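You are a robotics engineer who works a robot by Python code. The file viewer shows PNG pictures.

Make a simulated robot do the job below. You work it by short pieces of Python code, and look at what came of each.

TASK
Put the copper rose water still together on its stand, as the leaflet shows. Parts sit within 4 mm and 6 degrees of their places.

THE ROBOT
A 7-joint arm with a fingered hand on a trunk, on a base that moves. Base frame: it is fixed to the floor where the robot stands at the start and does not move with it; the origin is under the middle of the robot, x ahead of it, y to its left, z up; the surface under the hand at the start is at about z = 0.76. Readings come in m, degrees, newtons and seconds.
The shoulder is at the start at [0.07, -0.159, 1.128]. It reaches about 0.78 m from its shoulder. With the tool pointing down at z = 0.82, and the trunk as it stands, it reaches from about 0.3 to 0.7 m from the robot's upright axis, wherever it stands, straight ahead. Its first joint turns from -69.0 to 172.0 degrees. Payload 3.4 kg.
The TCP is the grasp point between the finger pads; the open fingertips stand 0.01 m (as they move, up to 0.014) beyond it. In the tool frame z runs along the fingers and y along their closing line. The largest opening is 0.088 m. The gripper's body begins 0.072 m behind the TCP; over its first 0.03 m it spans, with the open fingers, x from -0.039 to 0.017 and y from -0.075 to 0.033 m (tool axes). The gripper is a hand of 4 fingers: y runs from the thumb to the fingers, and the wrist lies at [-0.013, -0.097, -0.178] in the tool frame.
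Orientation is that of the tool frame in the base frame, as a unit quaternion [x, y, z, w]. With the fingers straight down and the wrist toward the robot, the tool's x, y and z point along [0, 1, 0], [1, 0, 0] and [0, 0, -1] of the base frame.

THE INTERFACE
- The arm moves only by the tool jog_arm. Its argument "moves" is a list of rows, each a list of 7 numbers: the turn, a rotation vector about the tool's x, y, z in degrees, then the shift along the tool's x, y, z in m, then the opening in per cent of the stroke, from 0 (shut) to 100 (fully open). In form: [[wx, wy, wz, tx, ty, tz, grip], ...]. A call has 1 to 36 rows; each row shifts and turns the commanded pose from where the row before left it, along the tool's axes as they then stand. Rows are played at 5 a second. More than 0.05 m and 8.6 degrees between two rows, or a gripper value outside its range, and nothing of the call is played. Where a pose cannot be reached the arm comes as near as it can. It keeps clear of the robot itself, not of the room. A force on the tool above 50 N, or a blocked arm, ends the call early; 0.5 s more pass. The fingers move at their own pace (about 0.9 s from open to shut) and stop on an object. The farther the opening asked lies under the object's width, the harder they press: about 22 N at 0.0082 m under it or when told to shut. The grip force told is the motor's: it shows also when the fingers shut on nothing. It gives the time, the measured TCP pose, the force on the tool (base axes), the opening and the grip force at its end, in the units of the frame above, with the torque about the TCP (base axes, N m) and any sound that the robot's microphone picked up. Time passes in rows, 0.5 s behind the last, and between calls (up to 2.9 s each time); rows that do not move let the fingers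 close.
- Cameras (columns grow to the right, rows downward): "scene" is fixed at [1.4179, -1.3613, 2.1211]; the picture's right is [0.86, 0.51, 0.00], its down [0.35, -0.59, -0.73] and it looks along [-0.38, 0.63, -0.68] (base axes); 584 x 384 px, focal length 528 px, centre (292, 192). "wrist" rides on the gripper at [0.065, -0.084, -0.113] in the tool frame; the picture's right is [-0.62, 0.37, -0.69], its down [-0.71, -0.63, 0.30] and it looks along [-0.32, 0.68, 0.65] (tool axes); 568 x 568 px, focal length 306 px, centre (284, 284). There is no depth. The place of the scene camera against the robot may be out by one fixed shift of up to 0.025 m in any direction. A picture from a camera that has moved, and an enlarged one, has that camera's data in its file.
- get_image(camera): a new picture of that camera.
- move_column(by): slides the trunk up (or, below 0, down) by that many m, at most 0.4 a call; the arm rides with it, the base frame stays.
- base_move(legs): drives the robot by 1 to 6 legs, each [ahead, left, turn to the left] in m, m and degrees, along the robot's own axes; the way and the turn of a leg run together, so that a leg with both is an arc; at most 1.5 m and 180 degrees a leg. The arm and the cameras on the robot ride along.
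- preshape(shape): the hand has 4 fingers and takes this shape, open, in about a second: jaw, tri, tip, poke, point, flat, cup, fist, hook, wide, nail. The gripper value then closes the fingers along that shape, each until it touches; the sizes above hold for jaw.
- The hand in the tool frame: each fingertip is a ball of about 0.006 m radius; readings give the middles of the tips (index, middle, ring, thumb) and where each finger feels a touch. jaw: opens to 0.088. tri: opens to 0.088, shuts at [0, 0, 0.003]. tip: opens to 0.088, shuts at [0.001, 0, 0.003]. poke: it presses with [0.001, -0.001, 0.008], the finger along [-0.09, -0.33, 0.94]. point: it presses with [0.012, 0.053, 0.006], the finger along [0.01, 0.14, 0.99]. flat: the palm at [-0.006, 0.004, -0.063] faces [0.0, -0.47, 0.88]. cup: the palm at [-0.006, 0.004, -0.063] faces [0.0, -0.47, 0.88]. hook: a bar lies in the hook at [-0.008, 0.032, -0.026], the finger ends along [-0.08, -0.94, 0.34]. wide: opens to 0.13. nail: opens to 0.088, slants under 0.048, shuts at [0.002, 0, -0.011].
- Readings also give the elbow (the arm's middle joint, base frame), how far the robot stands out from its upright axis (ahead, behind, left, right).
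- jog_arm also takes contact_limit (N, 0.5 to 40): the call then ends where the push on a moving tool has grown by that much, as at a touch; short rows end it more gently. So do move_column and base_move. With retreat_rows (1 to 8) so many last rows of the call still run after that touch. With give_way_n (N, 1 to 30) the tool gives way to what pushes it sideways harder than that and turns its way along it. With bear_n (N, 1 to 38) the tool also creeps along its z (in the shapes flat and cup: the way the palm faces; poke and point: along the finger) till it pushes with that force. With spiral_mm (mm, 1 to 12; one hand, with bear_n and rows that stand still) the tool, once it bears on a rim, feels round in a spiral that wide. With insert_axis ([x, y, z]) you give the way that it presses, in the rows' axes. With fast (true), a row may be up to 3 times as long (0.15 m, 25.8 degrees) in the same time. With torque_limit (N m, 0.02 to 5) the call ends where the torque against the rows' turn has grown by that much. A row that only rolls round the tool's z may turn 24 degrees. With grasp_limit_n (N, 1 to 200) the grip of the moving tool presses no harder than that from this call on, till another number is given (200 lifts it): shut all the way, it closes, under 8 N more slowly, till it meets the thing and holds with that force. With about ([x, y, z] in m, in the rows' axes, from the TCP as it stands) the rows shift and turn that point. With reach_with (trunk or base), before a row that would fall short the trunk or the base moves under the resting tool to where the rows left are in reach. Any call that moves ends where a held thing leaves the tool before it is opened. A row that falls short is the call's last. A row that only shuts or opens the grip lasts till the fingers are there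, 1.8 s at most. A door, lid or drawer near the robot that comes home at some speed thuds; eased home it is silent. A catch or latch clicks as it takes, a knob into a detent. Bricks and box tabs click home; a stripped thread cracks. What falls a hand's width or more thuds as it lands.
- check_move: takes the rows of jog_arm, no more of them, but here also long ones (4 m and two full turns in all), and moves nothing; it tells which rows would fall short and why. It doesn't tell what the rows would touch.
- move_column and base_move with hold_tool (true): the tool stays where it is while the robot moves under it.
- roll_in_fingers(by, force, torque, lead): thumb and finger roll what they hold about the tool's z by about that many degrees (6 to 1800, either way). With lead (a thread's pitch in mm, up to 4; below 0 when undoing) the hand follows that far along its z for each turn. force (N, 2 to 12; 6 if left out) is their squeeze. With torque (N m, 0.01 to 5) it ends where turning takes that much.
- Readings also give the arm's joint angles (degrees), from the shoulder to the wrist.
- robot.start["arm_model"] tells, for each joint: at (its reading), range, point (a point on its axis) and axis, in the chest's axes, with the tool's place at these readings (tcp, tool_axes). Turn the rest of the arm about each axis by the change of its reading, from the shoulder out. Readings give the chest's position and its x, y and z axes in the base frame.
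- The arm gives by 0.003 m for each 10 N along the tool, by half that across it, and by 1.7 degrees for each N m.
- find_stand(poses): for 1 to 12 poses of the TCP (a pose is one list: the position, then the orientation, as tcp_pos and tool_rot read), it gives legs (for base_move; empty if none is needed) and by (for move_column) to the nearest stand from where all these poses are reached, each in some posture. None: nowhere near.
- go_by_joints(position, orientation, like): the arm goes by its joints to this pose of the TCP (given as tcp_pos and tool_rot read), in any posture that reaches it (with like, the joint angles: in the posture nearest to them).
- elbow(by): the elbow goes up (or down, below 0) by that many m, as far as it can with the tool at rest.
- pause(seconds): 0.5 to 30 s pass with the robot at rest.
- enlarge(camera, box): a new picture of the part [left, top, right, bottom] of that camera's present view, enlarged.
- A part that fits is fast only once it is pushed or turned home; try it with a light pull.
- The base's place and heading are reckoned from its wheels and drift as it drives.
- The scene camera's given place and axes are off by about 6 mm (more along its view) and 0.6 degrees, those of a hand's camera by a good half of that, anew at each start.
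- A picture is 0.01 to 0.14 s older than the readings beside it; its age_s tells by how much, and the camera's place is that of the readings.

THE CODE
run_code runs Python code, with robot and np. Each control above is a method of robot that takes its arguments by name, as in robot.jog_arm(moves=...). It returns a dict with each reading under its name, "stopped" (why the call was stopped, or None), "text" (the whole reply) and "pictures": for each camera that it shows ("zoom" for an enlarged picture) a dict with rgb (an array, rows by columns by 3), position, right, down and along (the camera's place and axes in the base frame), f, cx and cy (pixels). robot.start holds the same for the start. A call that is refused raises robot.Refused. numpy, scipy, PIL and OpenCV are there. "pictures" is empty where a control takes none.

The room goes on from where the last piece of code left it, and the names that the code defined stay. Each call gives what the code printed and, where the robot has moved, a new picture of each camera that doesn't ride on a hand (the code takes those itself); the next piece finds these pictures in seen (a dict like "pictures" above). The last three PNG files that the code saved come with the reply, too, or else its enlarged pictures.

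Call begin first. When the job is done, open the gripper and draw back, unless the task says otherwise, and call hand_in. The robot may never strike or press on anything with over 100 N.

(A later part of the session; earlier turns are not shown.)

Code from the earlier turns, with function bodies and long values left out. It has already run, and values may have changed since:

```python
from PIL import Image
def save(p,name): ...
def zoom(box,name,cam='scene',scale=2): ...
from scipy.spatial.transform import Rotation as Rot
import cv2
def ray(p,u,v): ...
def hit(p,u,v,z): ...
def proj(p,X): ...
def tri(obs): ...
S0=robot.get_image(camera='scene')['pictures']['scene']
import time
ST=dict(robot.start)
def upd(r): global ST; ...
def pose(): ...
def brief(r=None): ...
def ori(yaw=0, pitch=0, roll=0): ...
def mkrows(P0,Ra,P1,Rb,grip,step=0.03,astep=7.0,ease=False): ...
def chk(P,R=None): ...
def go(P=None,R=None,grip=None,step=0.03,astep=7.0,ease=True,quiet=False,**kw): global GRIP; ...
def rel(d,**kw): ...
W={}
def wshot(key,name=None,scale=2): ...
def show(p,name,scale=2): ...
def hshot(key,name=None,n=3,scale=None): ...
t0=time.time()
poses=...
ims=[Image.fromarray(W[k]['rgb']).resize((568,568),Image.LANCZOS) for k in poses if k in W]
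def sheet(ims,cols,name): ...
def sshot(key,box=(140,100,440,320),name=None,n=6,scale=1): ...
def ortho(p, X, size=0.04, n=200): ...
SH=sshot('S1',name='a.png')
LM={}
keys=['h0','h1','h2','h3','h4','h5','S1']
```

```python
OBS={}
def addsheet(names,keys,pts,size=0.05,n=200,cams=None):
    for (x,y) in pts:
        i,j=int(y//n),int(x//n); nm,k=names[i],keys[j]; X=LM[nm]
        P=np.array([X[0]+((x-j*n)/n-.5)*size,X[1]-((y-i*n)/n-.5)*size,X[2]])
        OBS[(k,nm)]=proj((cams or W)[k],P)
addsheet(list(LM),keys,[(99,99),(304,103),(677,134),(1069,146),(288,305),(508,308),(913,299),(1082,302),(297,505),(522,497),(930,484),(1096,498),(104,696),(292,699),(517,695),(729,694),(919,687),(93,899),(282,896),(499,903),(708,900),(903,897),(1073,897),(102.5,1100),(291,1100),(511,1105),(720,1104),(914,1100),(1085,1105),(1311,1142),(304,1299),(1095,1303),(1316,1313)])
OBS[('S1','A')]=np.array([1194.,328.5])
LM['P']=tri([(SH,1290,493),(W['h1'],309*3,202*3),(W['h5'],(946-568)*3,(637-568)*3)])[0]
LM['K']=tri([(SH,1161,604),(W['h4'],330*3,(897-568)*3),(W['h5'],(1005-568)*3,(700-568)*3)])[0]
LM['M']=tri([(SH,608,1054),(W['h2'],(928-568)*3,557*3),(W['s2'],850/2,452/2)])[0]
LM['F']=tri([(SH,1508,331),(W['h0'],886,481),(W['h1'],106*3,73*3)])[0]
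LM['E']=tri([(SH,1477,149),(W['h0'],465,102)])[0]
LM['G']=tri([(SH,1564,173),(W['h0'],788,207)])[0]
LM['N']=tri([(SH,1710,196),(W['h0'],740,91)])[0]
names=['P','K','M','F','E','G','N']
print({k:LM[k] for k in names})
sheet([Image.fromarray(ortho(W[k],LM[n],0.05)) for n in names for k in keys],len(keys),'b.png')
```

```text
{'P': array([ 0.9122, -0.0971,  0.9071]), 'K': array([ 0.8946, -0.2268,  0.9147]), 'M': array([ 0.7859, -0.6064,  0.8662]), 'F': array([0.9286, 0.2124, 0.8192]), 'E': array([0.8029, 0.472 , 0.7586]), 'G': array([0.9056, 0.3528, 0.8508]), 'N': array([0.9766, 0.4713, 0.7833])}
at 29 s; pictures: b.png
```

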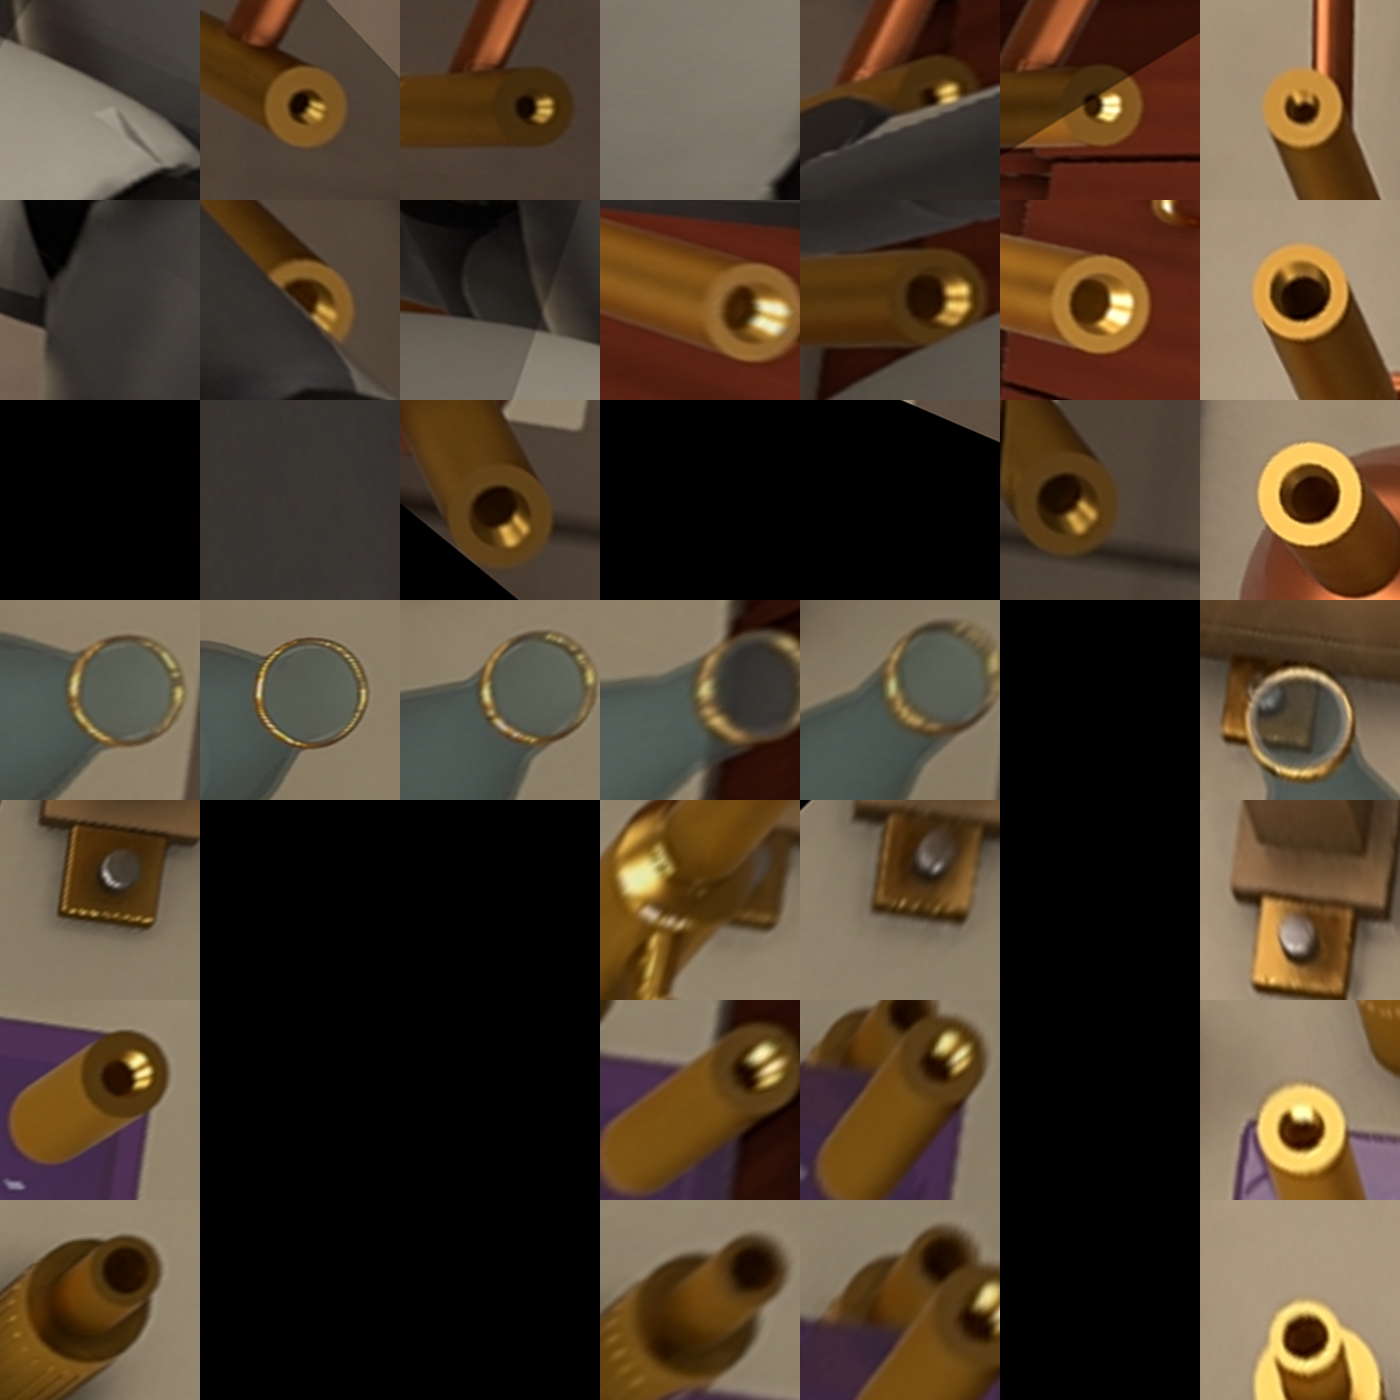

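```python
addsheet(names,keys,[(305,107),(533,107),(1101,106),(1302.5,107),(752,312),(939,298),(1100,304),(1299.5,292),(500,517),(1066,503),(1309.5,494),(127,690),(311.5,693),(539,688),(943,678),(1300,722),(121,869),(936,855),(1297,936),(125,1074),(757,1067),(943,1060),(1301.5,1128),(124,1270),(752,1268),(1305,1336)])
from scipy.optimize import least_squares
def camR(p):
    M=np.array([p['right'],p['down'],p['along']]).T
    return Rot.from_matrix(M)
def setcam(p,pos,R,fs=1.0):
    q=dict(p); M=R.as_matrix(); q.update(position=np.array(pos),right=M[:,0],down=M[:,1],along=M[:,2],f=p['f']*fs); return q
def adj(p,d,fs=1.0):
    # d: 3 shift (camera axes), 3 rotvec (camera axes)
    R=camR(p); return setcam(p,p['position']+R.apply(d[:3]),R*Rot.from_rotvec(d[3:6]),fs)
def runBA(wk,OBS,LM,freef=False,sp=0.0008,sr=0.15):
    ln=[n for n in LM if sum((k,n) in OBS for k in wk+['S1'])>=2]
    def unpack(x):
        m=x[:6]; s=x[6:12]; fs=x[12:14]; d=x[14:14+6*len(wk)].reshape(-1,6); L=x[14+6*len(wk):].reshape(-1,3)
        cams={k:adj(adj(W[k],m,1+fs[0]),d[i]) for i,k in enumerate(wk)}; cams['S1']=adj(W['S1'],s,1+fs[1])
        return m,s,fs,d,dict(zip(ln,L)),cams
    def res(x):
        m,s,fs,d,L,cams=unpack(x); r=[]
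        for (k,n),uv in OBS.items():
            if k in cams and n in L: r+=list((proj(cams[k],L[n])-uv)/0.6)
        r+=list(m[:3]/0.003)+list(m[3:]/np.radians(.35))+list(s[:3]/0.02)+list(s[3:]/np.radians(.6))+list(fs/(0.01 if freef else 1e-5))
        r+=list((d[:,:3]/sp).ravel())+list((d[:,3:]/np.radians(sr)).ravel())
        return np.array(r)
    x0=np.r_[np.zeros(14+6*len(wk)),np.concatenate([LM[n] for n in ln])]
    o=least_squares(res,x0,loss='soft_l1',f_scale=2,x_scale=1e-3)
    m,s,fs,d,L,cams=unpack(o.x)
    sd=np.sqrt(np.diag(np.linalg.inv(o.jac.T@o.jac)))
    print('cost',o.cost,'mount',m[:3]*1000,np.degrees(m[3:]),'+-',sd[:3]*1000,np.degrees(sd[3:6]));print('scene',s[:3]*1000,np.degrees(s[3:]),'fs',fs,sd[12:14])
    for i,k in enumerate(wk): print(k,np.round(d[i,:3]*1000,2),np.round(np.degrees(d[i,3:]),3))
    e={kn:np.round(proj(cams[kn[0]],L[kn[1]])-uv,1) for kn,uv in OBS.items() if kn[0] in cams and kn[1] in L}
    print('rms',np.sqrt(np.mean(np.array(list(e.values()))**2)),{k:v for k,v in e.items() if np.abs(v).max()>1.2})
    return m,s,fs,d,L,cams
wk=['h0','h1','h2','h3','h4','h5']
out=runBA(wk,OBS,LM,True)
out=runBA(wk,OBS,LM,False)
for n,X in out[4].items(): print(n,X)
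```

```text
cost 10.303768917852185 mount [ 0.0296 -5.3906 -1.5388] [-0.0771 -0.1085 -0.0808] +- [1.5641 1.1971 2.1712] [0.145  0.1356 0.1706]
scene [-12.2762   3.5402  -9.353 ] [0.3171 0.4295 0.2818] fs [-0.0016 -0.006 ] [0.0029 0.0075]
h0 [-0.    0.41  0.11] [-0.064  0.055  0.05 ]
h1 [ 0.37 -0.1  -0.65] [-0.001  0.03  -0.019]
h2 [-0.29  0.01  0.25] [-0.004 -0.111  0.011]
h3 [-0.8  -0.16 -0.36] [-0.024 -0.111 -0.01 ]
h4 [ 0.25 -0.01  0.43] [-0.033  0.015  0.027]
h5 [ 0.4  -0.43  0.07] [ 0.118  0.094 -0.075]
rms 0.16832508230603466 {}
cost 10.753515116330028 mount [-0.0853 -5.3762 -1.8092] [-0.0671 -0.0935 -0.0814] +- [1.5488 1.1968 2.0652] [0.1446 0.1341 0.1708]
scene [-13.184    4.7233 -15.941 ] [0.3661 0.4606 0.2646] fs [-0. -0.] [0. 0.]
h0 [-0.01  0.46  0.13] [-0.082  0.061  0.052]
h1 [ 0.32 -0.09 -0.64] [-0.017  0.032 -0.016]
h2 [-0.28 -0.01  0.18] [ 0.003 -0.121  0.011]
h3 [-0.78 -0.12 -0.35] [-0.027 -0.1   -0.011]
h4 [ 0.25 -0.05  0.43] [-0.017  0.015  0.023]
h5 [ 0.43 -0.47  0.08] [ 0.138  0.087 -0.075]
rms 0.17224014243685085 {}
A [0.7225 0.1836 0.7635]
B [ 0.6643 -0.2152  0.7634]
C [0.8868 0.0114 0.7642]
D [0.9006 0.3    0.764 ]
L1 [ 0.5415 -0.241   0.7607]
H [0.7078 0.0828 0.8687]
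T [ 0.9066 -0.1475  0.8125]
P [ 0.914  -0.0937  0.9119]
K [ 0.8951 -0.222   0.9205]
M [ 0.784  -0.6036  0.8683]
F [0.9321 0.2173 0.8237]
E [0.806  0.4799 0.7633]
G [0.9096 0.361  0.8544]
N [0.9826 0.4817 0.7843]
at 29 s; pictures: none, as the robot has not moved
```

```python
allk=[k for k in W if 'tcp' in W[k] and k not in('tmp','s4')]
MP=np.mean([W[k]['tcp'][1].inv().apply(W[k]['position']-W[k]['tcp'][0]) for k in allk],0)
MR=Rot.concatenate([W[k]['tcp'][1].inv()*camR(W[k]) for k in allk]).mean()
print(MP,MR.as_matrix().T)
def blend(p,a):
    P,R=p['tcp']; pos=P+R.apply(MP); Rc=R*MR; R1=camR(p)
    return setcam(p,(1-a)*p['position']+a*pos,R1*Rot.from_rotvec((R1.inv()*Rc).as_rotvec()*a))
Wraw={k:W[k] for k in W}
for a in [0.5,1.0]:
    for k in wk: W[k]=blend(Wraw[k],a)
    o=runBA(wk,OBS,LM,False)
for k in wk: W[k]=Wraw[k]
from PIL import ImageDraw
p=adj(W['h5'],out[0]); p0=W['h5']; P,R=p['tcp']
im=Image.fromarray(p['rgb']); d=ImageDraw.Draw(im)
for t in ST['fingertips']:
    X=P+R.apply(t)
    for q,c in((p,'lime'),(p0,'red')):
        u,v=proj(q,X); rr=0.006*q['f']/((X-q['position'])@q['along']); d.ellipse([u-rr,v-rr,u+rr,v+rr],outline=c)
im.crop((500,700,1200,1500)).save('a.png')
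```

```text
[ 0.0659 -0.0836 -0.1118] [[-0.6198  0.3691 -0.6926]
 [-0.7147 -0.6301  0.3038]
 [-0.3243  0.6832  0.6542]]
cost 8.67865805387361 mount [ 0.6152 -5.0857 -1.8424] [-0.0859 -0.1577 -0.1328] +- [1.5484 1.1881 2.0559] [0.144  0.1331 0.1703]
scene [-11.8786   5.3888 -14.214 ] [0.3994 0.4033 0.284 ] fs [-0. -0.] [0. 0.]
h0 [-0.07 -0.06  0.15] [-0.047  0.027  0.036]
h1 [ 0.13  0.19 -0.43] [-0.019 -0.001  0.03 ]
h2 [-0.31  0.01 -0.24] [ 0.005 -0.095 -0.024]
h3 [-0.23 -0.01 -0.18] [-0.024 -0.007 -0.037]
h4 [0.04 0.04 0.24] [-0.013 -0.027  0.033]
h5 [ 0.5  -0.46  0.33] [ 0.085  0.072 -0.063]
rms 0.16176114078067907 {}
cost 9.815568671434123 mount [ 1.3048 -4.7826 -1.8713] [-0.1038 -0.2176 -0.1858] +- [1.5753 1.1923 2.0594] [0.1447 0.1346 0.1719]
scene [-10.6302   5.9419 -12.539 ] [0.4288 0.3479 0.3   ] fs [-0. -0.] [0. 0.]
h0 [-0.14 -0.58  0.17] [-0.011 -0.007  0.02 ]
h1 [-0.07  0.47 -0.24] [-0.018 -0.034  0.078]
h2 [-0.33  0.02 -0.68] [ 0.007 -0.07  -0.059]
h3 [ 0.27  0.1  -0.03] [-0.021  0.087 -0.065]
h4 [-0.17  0.14  0.05] [-0.01  -0.071  0.043]
h5 [ 0.56 -0.44  0.58] [ 0.035  0.057 -0.05 ]
rms 0.16807736313971613 {}
at 29 s; pictures: a.png
```

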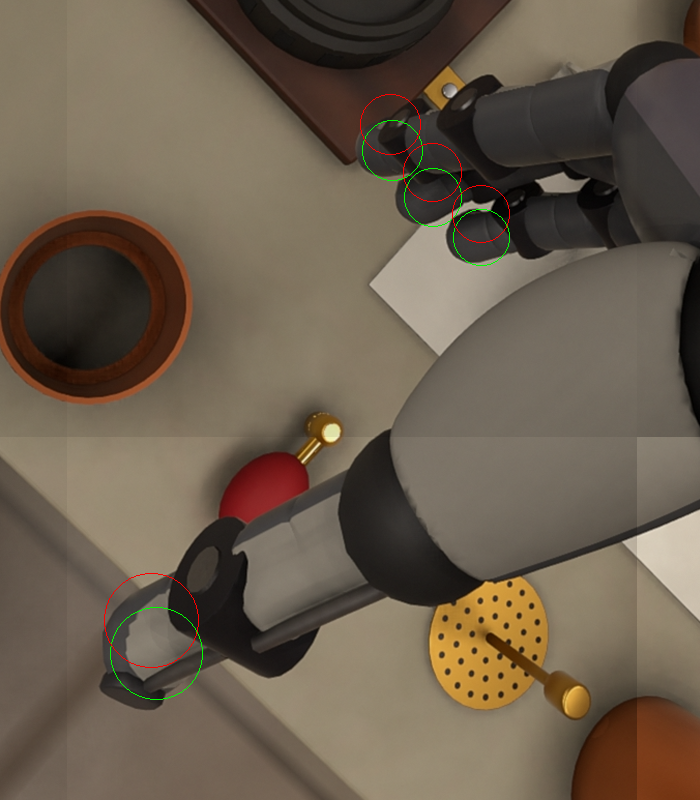

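```python
for k in wk: W[k]=blend(Wraw[k],0.5)
out=runBA(wk,OBS,LM,False,sp=0.0005,sr=0.08)
MOUNT=out[0]; SCN=out[1]; LM.update(out[4]); C=dict(out[5])
for k in ['s0','s1','s2','s3','s4']: C[k]=adj(blend(Wraw[k],.5),MOUNT)
SC=C['S1']
def scal(p): # calibrated scene picture
    return setcam(p,SC['position'],camR(SC))
print('pot',tri([(SC,928,802),(C['h0'],1193,1423),(C['h5'],(1024-568)*3,(800-568)*3)]))
print('col',tri([(C['h3'],(1254-1136)*3,470*3),(C['h5'],594,1007),(C['s1'],228/2,382/2)]))
print('tub',tri([(C['h5'],(990-568)*3,(1096-568)*3),(C['s2'],494/2,726/2)]))
print('burner',tri([(SC,920,502),(C['h2'],(773-568)*3,285*3),(C['h5'],(854-568)*3,(780-568)*3)]))
print('sieveknob',tri([(C['h5'],1074,1402),(C['s2'],383/2,579/2),(C['s1'],520/2,713/2),(C['s3'],505/2,1047/2)]))
print('sieve',tri([(C['h5'],989,1339),(C['s2'],367/2,572/2),(C['s1'],484/2,685/2),(C['s3'],466/2,975/2)]))
print(LM)
```

```text
cost 11.133232007355312 mount [ 0.5244 -5.5012 -2.5083] [-0.1039 -0.1778 -0.1071] +- [1.2862 0.9237 1.7249] [0.1053 0.0887 0.1347]
scene [-12.1374   6.3738 -17.8639] [0.4243 0.411  0.3115] fs [-0. -0.] [0. 0.]
h0 [-0.   -0.1   0.19] [-0.024  0.023  0.038]
h1 [ 0.09  0.18 -0.36] [-0.025 -0.005  0.021]
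h2 [-0.29  0.05 -0.15] [ 0.007 -0.08  -0.021]
h3 [-0.14 -0.06 -0.11] [-0.005 -0.012 -0.02 ]
h4 [0.06 0.12 0.18] [-0.014 -0.004  0.029]
h5 [ 0.31 -0.31  0.17] [ 0.06   0.066 -0.055]
rms 0.1734454765433026 {}
pot (array([ 0.8318, -0.3679,  0.8617]), [array([ 0.9, -1.3]), array([-1.1, -2.6]), array([1.9, 2.7])])
col (array([ 0.4409, -0.1256,  0.8497]), [array([ 5.7, -5.8]), array([-1.2,  2.1]), array([0.1, 1. ])])
tub (array([ 0.4087, -0.5332,  0.8558]), [array([-0.7,  1.3]), array([ 0.3, -0.3])])
burner (array([ 0.6755, -0.1146,  0.8123]), [array([-3.5,  0.9]), array([ 4.7, -0.9]), array([-2.9, -1.1])])
sieveknob (array([ 0.4257, -0.4074,  0.8499]), [array([ 1.6, -0.4]), array([-0.3,  0.5]), array([-0. , -0.5]), array([-0.2,  0.1])])
sieve (array([ 0.4255, -0.4072,  0.7625]), [array([ 0.1, -0.6]), array([0. , 0.2]), array([ 0.3, -0.4]), array([-0.4,  0.4])])
{'A': array([0.7217, 0.1838, 0.7638]), 'B': array([ 0.6636, -0.2153,  0.7637]), 'C': array([0.8862, 0.0115, 0.7641]), 'D': array([0.9   , 0.3003, 0.7639]), 'L1': array([ 0.5407, -0.2412,  0.7612]), 'H': array([0.7072, 0.0828, 0.8691]), 'T': array([ 0.9062, -0.1476,  0.8124]), 'P': array([ 0.9137, -0.0937,  0.9118]), 'K': array([ 0.8949, -0.2222,  0.9205]), 'M': array([ 0.7836, -0.6041,  0.8684]), 'F': array([0.9317, 0.2175, 0.8236]), 'E': array([0.8054, 0.4806, 0.7634]), 'G': array([0.9092, 0.3614, 0.8544]), 'N': array([0.9822, 0.4823, 0.7843])}
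at 29 s; pictures: none, as the robot has not moved
```

```python
def circ(c,r,n=72,axis=None):
    a=np.linspace(0,2*np.pi,n,endpoint=False); P=np.stack([r*np.cos(a),r*np.sin(a),0*a],-1)
    if axis is not None:
        ax=np.array(axis)/np.linalg.norm(axis); v=np.cross([0,0,1],ax); s=np.linalg.norm(v)
        if s>1e-9: P=Rot.from_rotvec(v/s*np.arctan2(s,ax[2])).apply(P)
    return P+np.array(c)
def crop(p,X,half,n=560,curves=(),pts=(),upright=True):
    # virtual camera looking at X, base z up in the picture; half = half-size in m
    o=p['position']; al=np.array(X)-o; D=np.linalg.norm(al); al/=D
    up=np.array([0,0,1.]) if abs(al[2])<0.97 else np.array([0,1.,0])
    rt=np.cross(al,up); rt/=np.linalg.norm(rt); dn=np.cross(al,rt)
    q=dict(position=o,along=al,right=rt,down=dn,f=n/2*D/half,cx=n/2,cy=n/2)
    u,v=np.meshgrid(np.arange(n)+.5,np.arange(n)+.5)
    P=o+al+rt*((u-n/2)/q['f'])[...,None]+dn*((v-n/2)/q['f'])[...,None]
    uv=proj(p,P)-.5
    img=cv2.remap(np.asarray(p['rgb']),uv[...,0].astype(np.float32),uv[...,1].astype(np.float32),cv2.INTER_CUBIC)
    q['rgb']=img.copy()
    for cv_ in curves:
        for a,b in proj(q,cv_):
            if 0<=a<n and 0<=b<n: cv2.circle(img,(int((a-.5)*16),int((b-.5)*16)),16,(0,255,0),-1,cv2.LINE_AA,4)
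    for P in pts:
        a,b=proj(q,P); cv2.drawMarker(img,(int(a),int(b)),(0,255,255),cv2.MARKER_CROSS,12,1)
    q['im']=Image.fromarray(img); return q
def edgepts(p,c,r,dl,n=90,axis=None,sign=0,thr=6):
    P0=circ(c,r,n,axis); rad=(P0-np.array(c))/r
    s=np.linspace(-dl,dl,41); P=P0[:,None,:]+rad[:,None,:]*s[None,:,None]
    uv=proj(p,P); H,Wd=p['rgb'].shape[:2]
    I=cv2.remap(np.asarray(p['rgb']).astype(np.float32),(uv[...,0]-.5).astype(np.float32),(uv[...,1]-.5).astype(np.float32),cv2.INTER_CUBIC)
    from scipy.ndimage import gaussian_filter1d
    ds=np.linalg.norm(uv[:,-1]-uv[:,0],axis=1)/40
    res=[]
    for i in range(n):
        if uv[i].min()<2 or uv[i,:,0].max()>Wd-2 or uv[i,:,1].max()>H-2: continue
        G=gaussian_filter1d(I[i],max(.7,0.6/ds[i]),axis=0,order=1,mode='nearest')/ds[i]
        g=np.linalg.norm(G,axis=1) if sign==0 else sign*G.sum(1)/1.73
        j=int(np.argmax(g))
        if j<2 or j>38 or g[j]<thr: continue
        t=0.5*(g[j-1]-g[j+1])/(g[j-1]-2*g[j]+g[j+1]-1e-9)
        res.append(uv[i,j]+t*(uv[i,j+1]-uv[i,j-1])/2)
    return np.array(res).reshape(-1,2)
def planeres(p,uv,c,r,axis=(0,0,1)):
    d=p['along']+np.outer((uv[:,0]-p['cx'])/p['f'],p['right'])+np.outer((uv[:,1]-p['cy'])/p['f'],p['down'])
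    ax=np.array(axis,float); t=((np.array(c)-p['position'])@ax)/(d@ax); X=p['position']+d*t[:,None]
    return np.linalg.norm(X-c,axis=1)-r
def fitcirc(ps,c,r,dls=(0.003,0.0015,0.001),fixz=False,fixr=False,sign=0,thr=6,verbose=True):
    x=np.r_[c,r].astype(float); x00=x.copy()
    for dl in dls:
        E=[edgepts(p,x[:3],x[3],dl,sign=sign,thr=thr) for p in ps]
        def f(y): return np.r_[np.concatenate([planeres(p,e,y[:3],y[3]) for p,e in zip(ps,E)])*1000,(y[2]-x00[2])*(1e6 if fixz else 1),(y[3]-x00[3])*(1e6 if fixr else 1)]
        x=least_squares(f,x,loss='cauchy',f_scale=0.25,x_scale=1e-3).x
    if verbose: print('circle',x[:3],'r',round(x[3],5),[(len(e),round(float(np.median(np.abs(planeres(p,e,x[:3],x[3]))))*1000,2)) for p,e in zip(ps,E) if len(e)])
    return x[:3],x[3]
potc=np.array([0.8318,-0.3679,0.8617])
ims=[Image.fromarray(ortho(C[k],potc,0.14,420)) for k in ['S1','h0','h5','s2']]+[Image.fromarray(ortho(C[k],[0.6755,-0.1146,0.8123],0.14,420)) for k in ['S1','h1','h2','h4']]+[Image.fromarray(ortho(C[k],[0.4409,-0.1256,0.8497],0.14,420)) for k in ['S1','h3','h5','s3']]+[Image.fromarray(ortho(C[k],[0.7072,0.0828,0.875],0.14,420)) for k in ['S1','h0','h1','h2']]
sheet(ims,4,'a.png')
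```

```text
at 29 s; pictures: a.png
```

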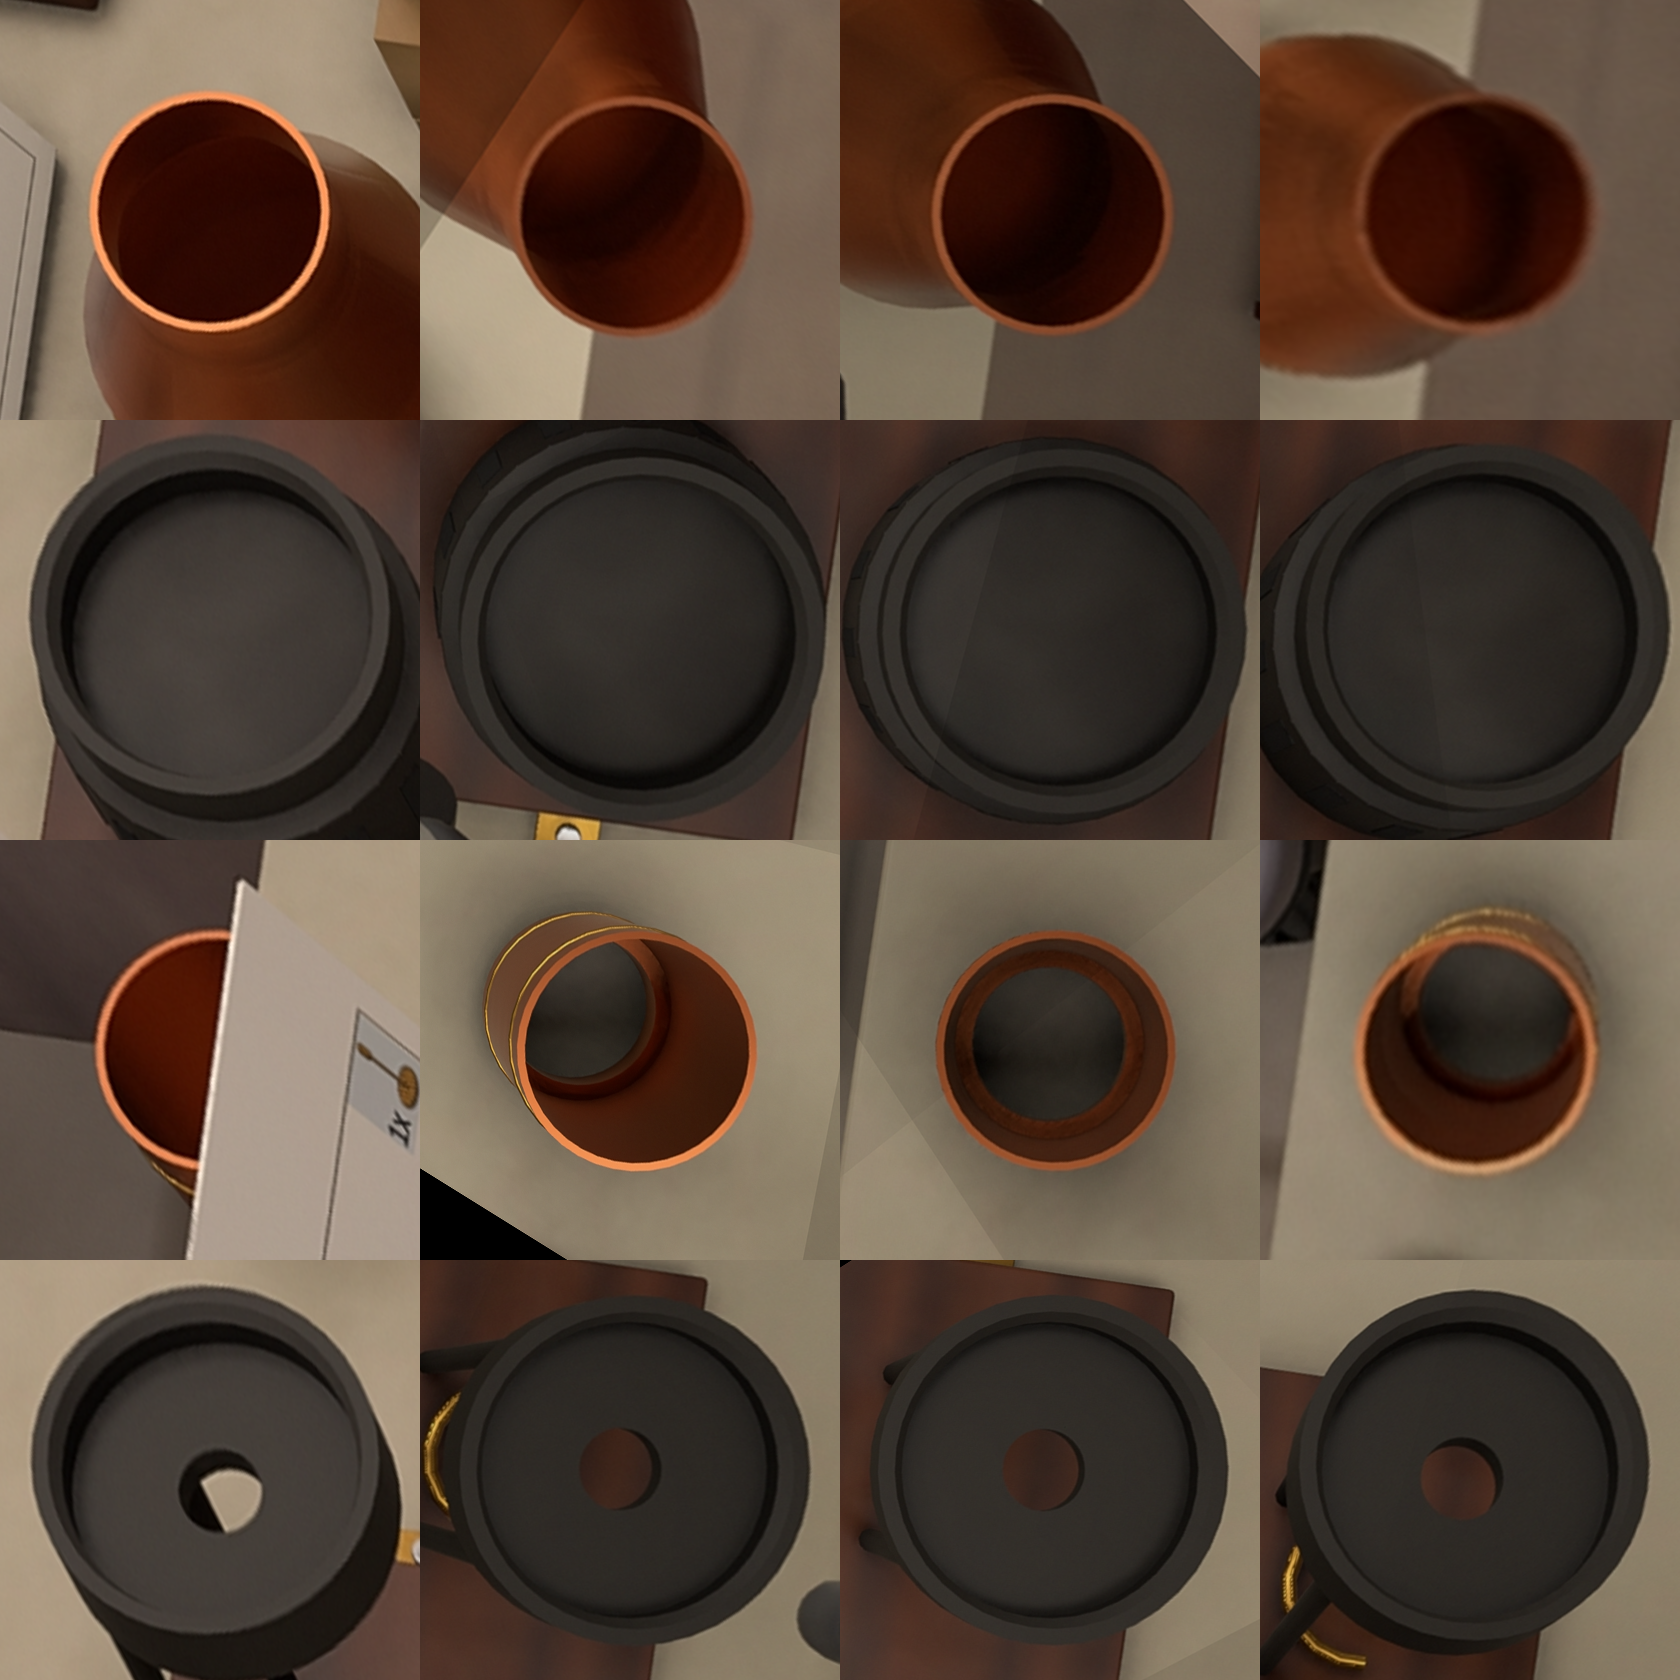

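```python
pot_in=fitcirc([C[k] for k in ['S1','h0','h5']],[0.8325,-0.369,0.8625],0.0372,sign=1)
col_in=fitcirc([C[k] for k in ['S1','h3','h5']],[0.443,-0.126,0.8497],0.0372,sign=1)
col_out=fitcirc([C[k] for k in ['S1','h3','h5']],col_in[0],0.04,dls=(0.001,0.001))
bur_in=fitcirc([C[k] for k in ['S1','h1','h2','h4']],[0.6762,-0.1145,0.8135],0.052,dls=(0.0025,0.0015),sign=1,thr=1.5)
ring_in=fitcirc([C[k] for k in ['S1','h0','h1','h2']],[0.7072,0.0828,0.877],0.05,dls=(0.0025,0.0015),sign=1,thr=1.5)
tub_in=fitcirc([C[k] for k in ['S1','h5','s2']],[0.4087,-0.5332,0.8558],0.045,dls=(0.004,0.002,0.001),sign=1)
pc=pot_in[0]*[1,1,0]
ims=[crop(C[k],pc+[0,0,.81],0.09,curves=[circ(pc+[0,0,z],r) for z,r in [(0.8625,0.04),(0.848,0.04),(0.806,0.066),(0.76,0.048)]])['im'] for k in ['S1','h0','h5']]
dc=LM['M']*[1,1,0]
ims+=[crop(C[k],dc+[0,0,.81],0.08,curves=[circ(dc+[0,0,z],r) for z,r in [(0.8684,0.013),(0.846,0.013),(0.805,0.052),(0.76,0.035)]])['im'] for k in ['S1','h2','h4']]
tc=tub_in[0]*[1,1,0]; cc=col_in[0]*[1,1,0]
ims+=[crop(C[k],tc+[0,0,.81],0.08,curves=[circ(tc+[0,0,z],r) for z,r in [(tub_in[0][2],0.0475),(0.76,0.0475)]])['im'] for k in ['S1','h5']]
ims+=[crop(C[k],cc+[0,0,.81],0.08,curves=[circ(cc+[0,0,z],r) for z,r in [(col_in[0][2],0.04),(0.775,0.04),(0.76,0.035)]])['im'] for k in ['h0']]
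sheet(ims,3,'a.png')
```

```text
circle [ 0.8319 -0.369   0.8625] r 0.03717 [(90, 0.06), (90, 0.08), (90, 0.08)]
circle [ 0.4431 -0.1259  0.8498] r 0.03731 [(46, 0.06), (90, 0.11), (90, 0.16)]
circle [ 0.443  -0.1259  0.8499] r 0.03993 [(45, 0.07), (90, 0.15), (90, 0.18)]
circle [ 0.6781 -0.1148  0.8138] r 0.0521 [(85, 0.44), (90, 0.36), (90, 0.66), (90, 0.32)]
circle [0.7065 0.0827 0.8747] r 0.05001 [(68, 0.24), (90, 0.34), (88, 0.59), (88, 0.31)]
circle [ 0.4089 -0.538   0.8533] r 0.04507 [(47, 0.11), (90, 0.16), (90, 0.3)]
at 29 s; pictures: a.png
```

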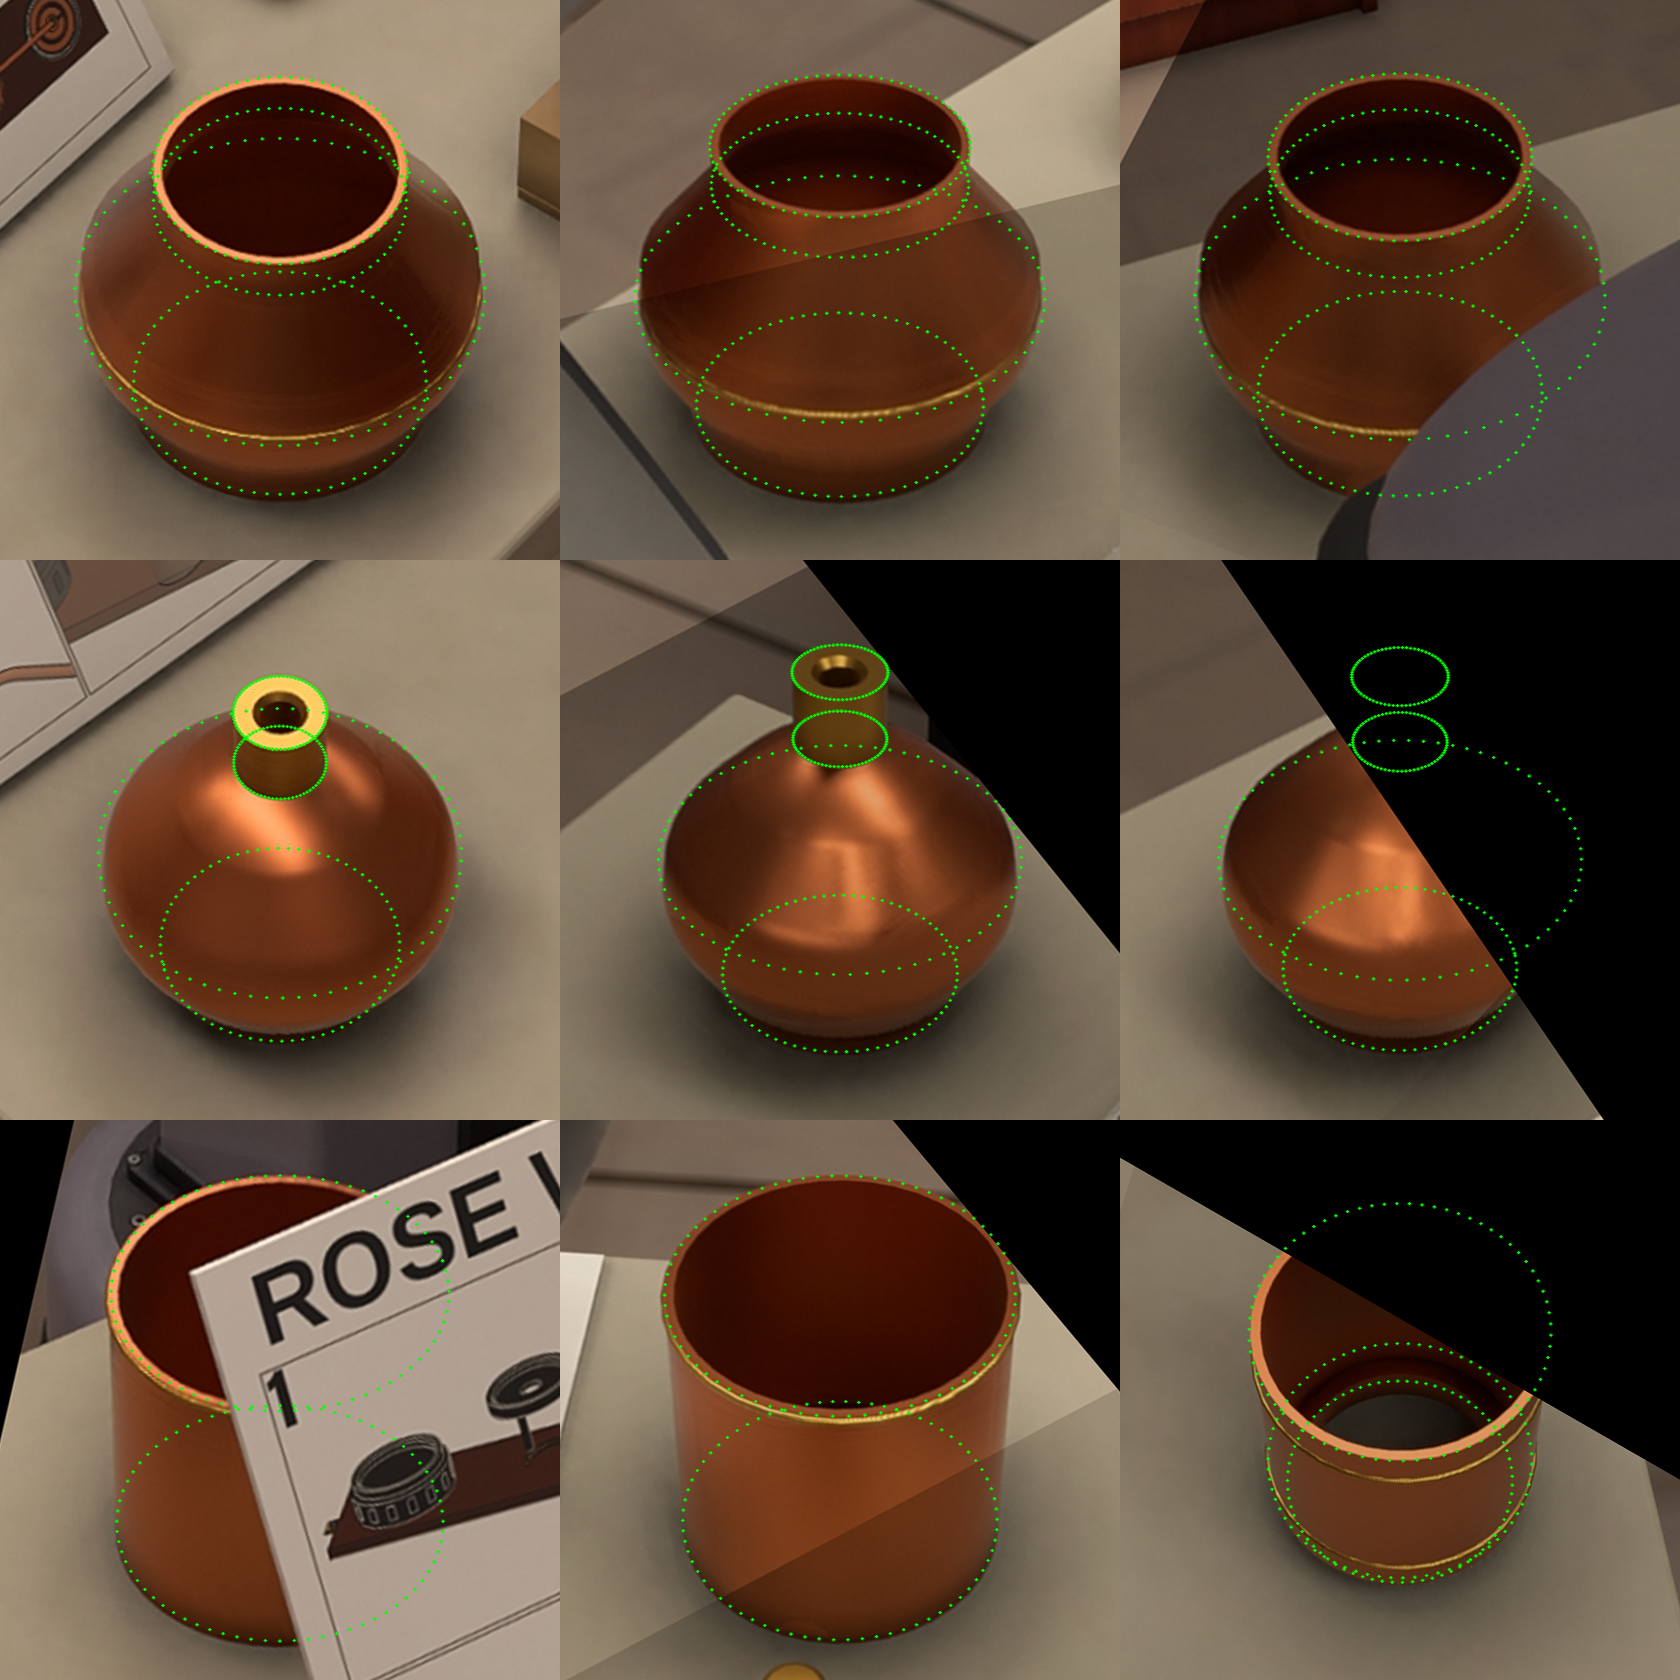

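```python
print('led',tri([(C['s1'],54/2,667/2),(C['h5'],(674-568)*3,(1022-568)*3)]))
Image.fromarray(W['h5']['rgb'][700:1704,0:700]).save('a.png')
z=zoom([90,0,260,260],'b.png',scale=2.5)
z=zoom([110,220,290,384],'c.png')
print(hit(C['s1'],542/2,948/2,.76),hit(C['s1'],0,305/2,.76),hit(C['h3'],(1193-1136)*3,0,.76))
```

```text
led (array([ 0.057 , -0.1456,  0.2109]), [array([ 0.1, -0.1]), array([-0.3,  0.2])])
[ 0.293  -0.6301  0.76  ] [0.3823 0.0028 0.76  ] [0.4604 0.5568 0.76  ]
at 29 s; pictures: a.png, b.png, c.png
```

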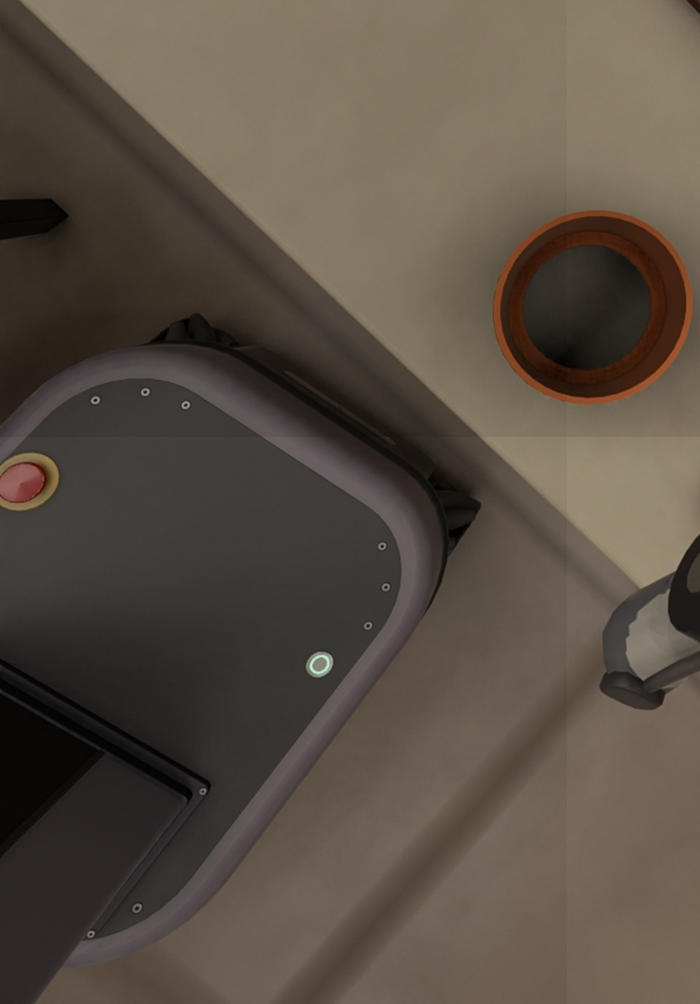

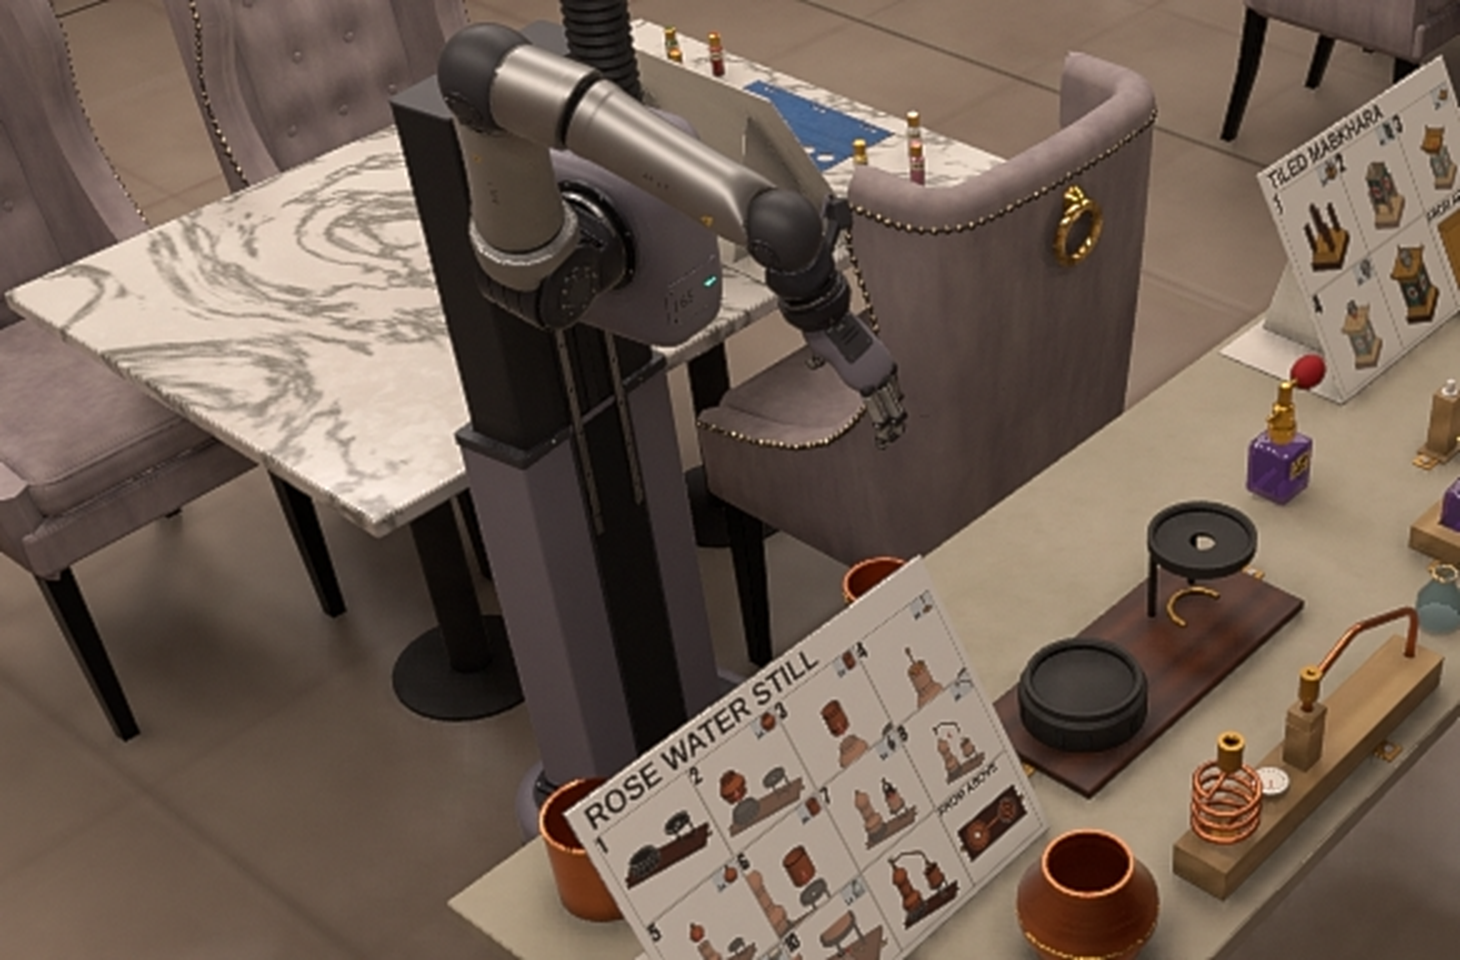

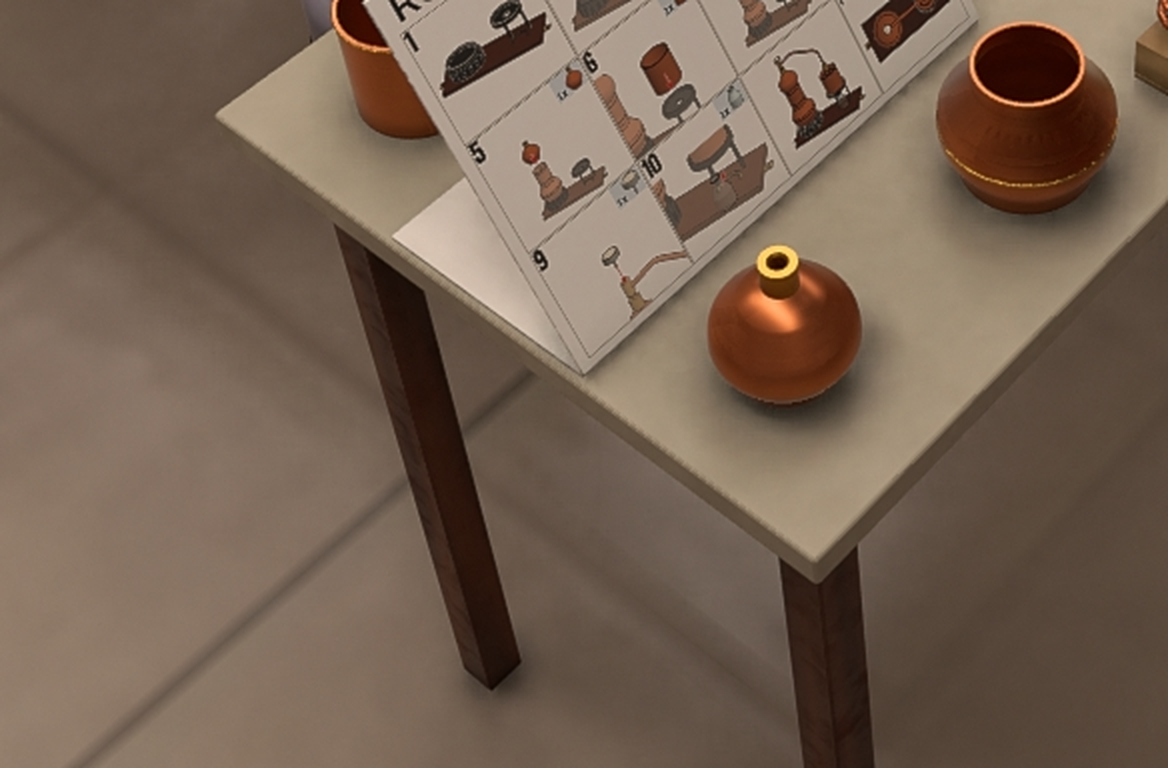

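```python
print('col corner',hit(C['h5'],190,700+797,0.215),hit(C['h5'],0,700+680,0.215),'base front',hit(C['h5'],330,700+420,0.19))
print('leg',hit(SC,(110+492/1168*252.5-36.25-140)*6,(220+690/768*164-100)*6,0))
AM=robot.start['arm_model']
def fk(q,chest=(0,0,1.1275),hd=0):
    R=Rot.identity(); t=np.zeros(3); pts=[]
    for i in range(7):
        pt=np.array(AM['point'][i]); ax=np.array(AM['axis'][i]); ax=ax/np.linalg.norm(ax)
        pts.append(R.apply(pt)+t)
        Ri=Rot.from_rotvec(ax*np.radians(q[i]-AM['at'][i])); t=t+R.apply(pt-Ri.apply(pt)); R=R*Ri
    B=Rot.from_euler('z',hd,degrees=True)
    return B.apply(R.apply(AM['tcp'])+t)+chest,B*R*Rot.from_matrix(np.array(AM['tool_axes']).T),B.apply(np.array(pts))+chest
P,R,pts=fk(ST['joint angles']); print(P,pose()[0],pts,ST['elbow'])
QL=np.array(AM['range'])
def ik(P,R,chest,hd=0,q0=None):
    q0=np.array(q0 if q0 is not None else ST['joint angles'],float); q0=np.clip(q0,QL[:,0]+1,QL[:,1]-1)
    def f(q):
        p,r,_=fk(q,chest,hd); return np.r_[(p-P)*1000,np.degrees((r.inv()*R).as_rotvec())*3,(q-q0)*0.02]
    o=least_squares(f,q0,bounds=(QL[:,0],QL[:,1])); return o.x,np.linalg.norm(o.fun[:6]),fk(o.x,chest,hd)[2]
for ch in [(0.2,0,1.1275),(0.22,-0.1,1.1275),(0.22,-0.1,1.2)]:
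    print(ch)
    for nm,P,yaw in [('pot',[0.832,-0.369,0.855],-10),('potup',[0.832,-0.369,0.95],-10),('burner',[0.677,-0.115,0.9],10),('dome',[0.784,-0.604,0.857],-30),('coil',[0.895,-0.222,0.905],0)]:
        q,e,pts=ik(np.array(P),ori(yaw),ch); print(nm,np.round(q),round(e,1),'elbow',pts[3],'wrist',pts[5])
```

```text
col corner [-0.0765 -0.1297  0.215 ] [-0.0729  0.0587  0.215 ] base front [ 0.2267 -0.0084  0.19  ]
leg [ 0.4022 -0.6187  0.    ]
[ 0.4487 -0.1496  1.1009] [ 0.4488 -0.1514  1.1003] [[ 0.0696 -0.091   1.1279]
 [ 0.0696 -0.1576  1.128 ]
 [ 0.0862 -0.1835  1.206 ]
 [ 0.1532 -0.2419  1.3828]
 [ 0.2502 -0.2361  1.3715]
 [ 0.4312 -0.2067  1.2948]
 [ 0.4435 -0.1956  1.2424]] [0.1535, -0.2468, 1.3841]
(0.2, 0, 1.1275)
pot [114.  32.   6.  63. -19. -14.  -6.] 0.0 elbow [ 0.4996 -0.3033  1.1982] wrist [ 0.7344 -0.3646  1.0328]
potup [128.  30.   1.  67. -19. -22.  -5.] 0.0 elbow [ 0.4777 -0.2983  1.2542] wrist [ 0.7344 -0.3646  1.1278]
burner [145.   1.   3. 124. -10.  16.   2.] 0.0 elbow [ 0.4536 -0.1607  1.3405] wrist [ 0.5838 -0.1442  1.0778]
dome [ 84.  45.  16.  12.   0. -36. -19.] 15.8 elbow [ 0.4697 -0.3494  1.0808] wrist [ 0.6787 -0.5496  1.031 ]
coil [112.  14.   9.  54. -15. -23.  -3.] 0.0 elbow [ 0.532  -0.2214  1.2063] wrist [ 0.7981 -0.2346  1.0828]
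(0.22, -0.1, 1.1275)
pot [122.  14.  -4.  83. -13.  -1.   7.] 0.0 elbow [ 0.5353 -0.3274  1.2455] wrist [ 0.7344 -0.3646  1.0328]
potup [135.  14.  -5.  86. -15. -12.   8.] 0.0 elbow [ 0.4998 -0.3283  1.3007] wrist [ 0.7344 -0.3646  1.1278]
burner [149. -19.  14. 124.   2.  15.  13.] 0.0 elbow [ 0.4481 -0.1583  1.3379] wrist [ 0.5838 -0.1442  1.0778]
dome [118.  41.  -7.  63. -17. -13.   2.] 0.0 elbow [ 0.488  -0.442   1.2033] wrist [ 0.6938 -0.5665  1.0348]
coil [119.  -1.   3.  66. -13. -16.  13.] 0.0 elbow [ 0.5487 -0.2519  1.2369] wrist [ 0.7981 -0.2346  1.0828]
(0.22, -0.1, 1.2)
pot [109.  14.  -2.  75. -11.   4.   6.] 0.0 elbow [ 0.5547 -0.3281  1.2622] wrist [ 0.7344 -0.3646  1.0328]
potup [125.  14.  -5.  84. -13.  -3.   8.] 0.0 elbow [ 0.5276 -0.3274  1.3329] wrist [ 0.7344 -0.3646  1.1278]
burner [134. -22.  11. 119.   6.  25.  10.] 0.0 elbow [ 0.4941 -0.1455  1.3575] wrist [ 0.5838 -0.1442  1.0778]
dome [102.  42.   3.  54. -15.  -9.  -0.] 0.0 elbow [ 0.4989 -0.4446  1.2176] wrist [ 0.6938 -0.5665  1.0348]
coil [108.  -2.   2.  61. -12. -11.  13.] 0.0 elbow [ 0.5642 -0.2471  1.2599] wrist [ 0.7981 -0.2346  1.0828]
at 29 s; pictures: none, as the robot has not moved
```

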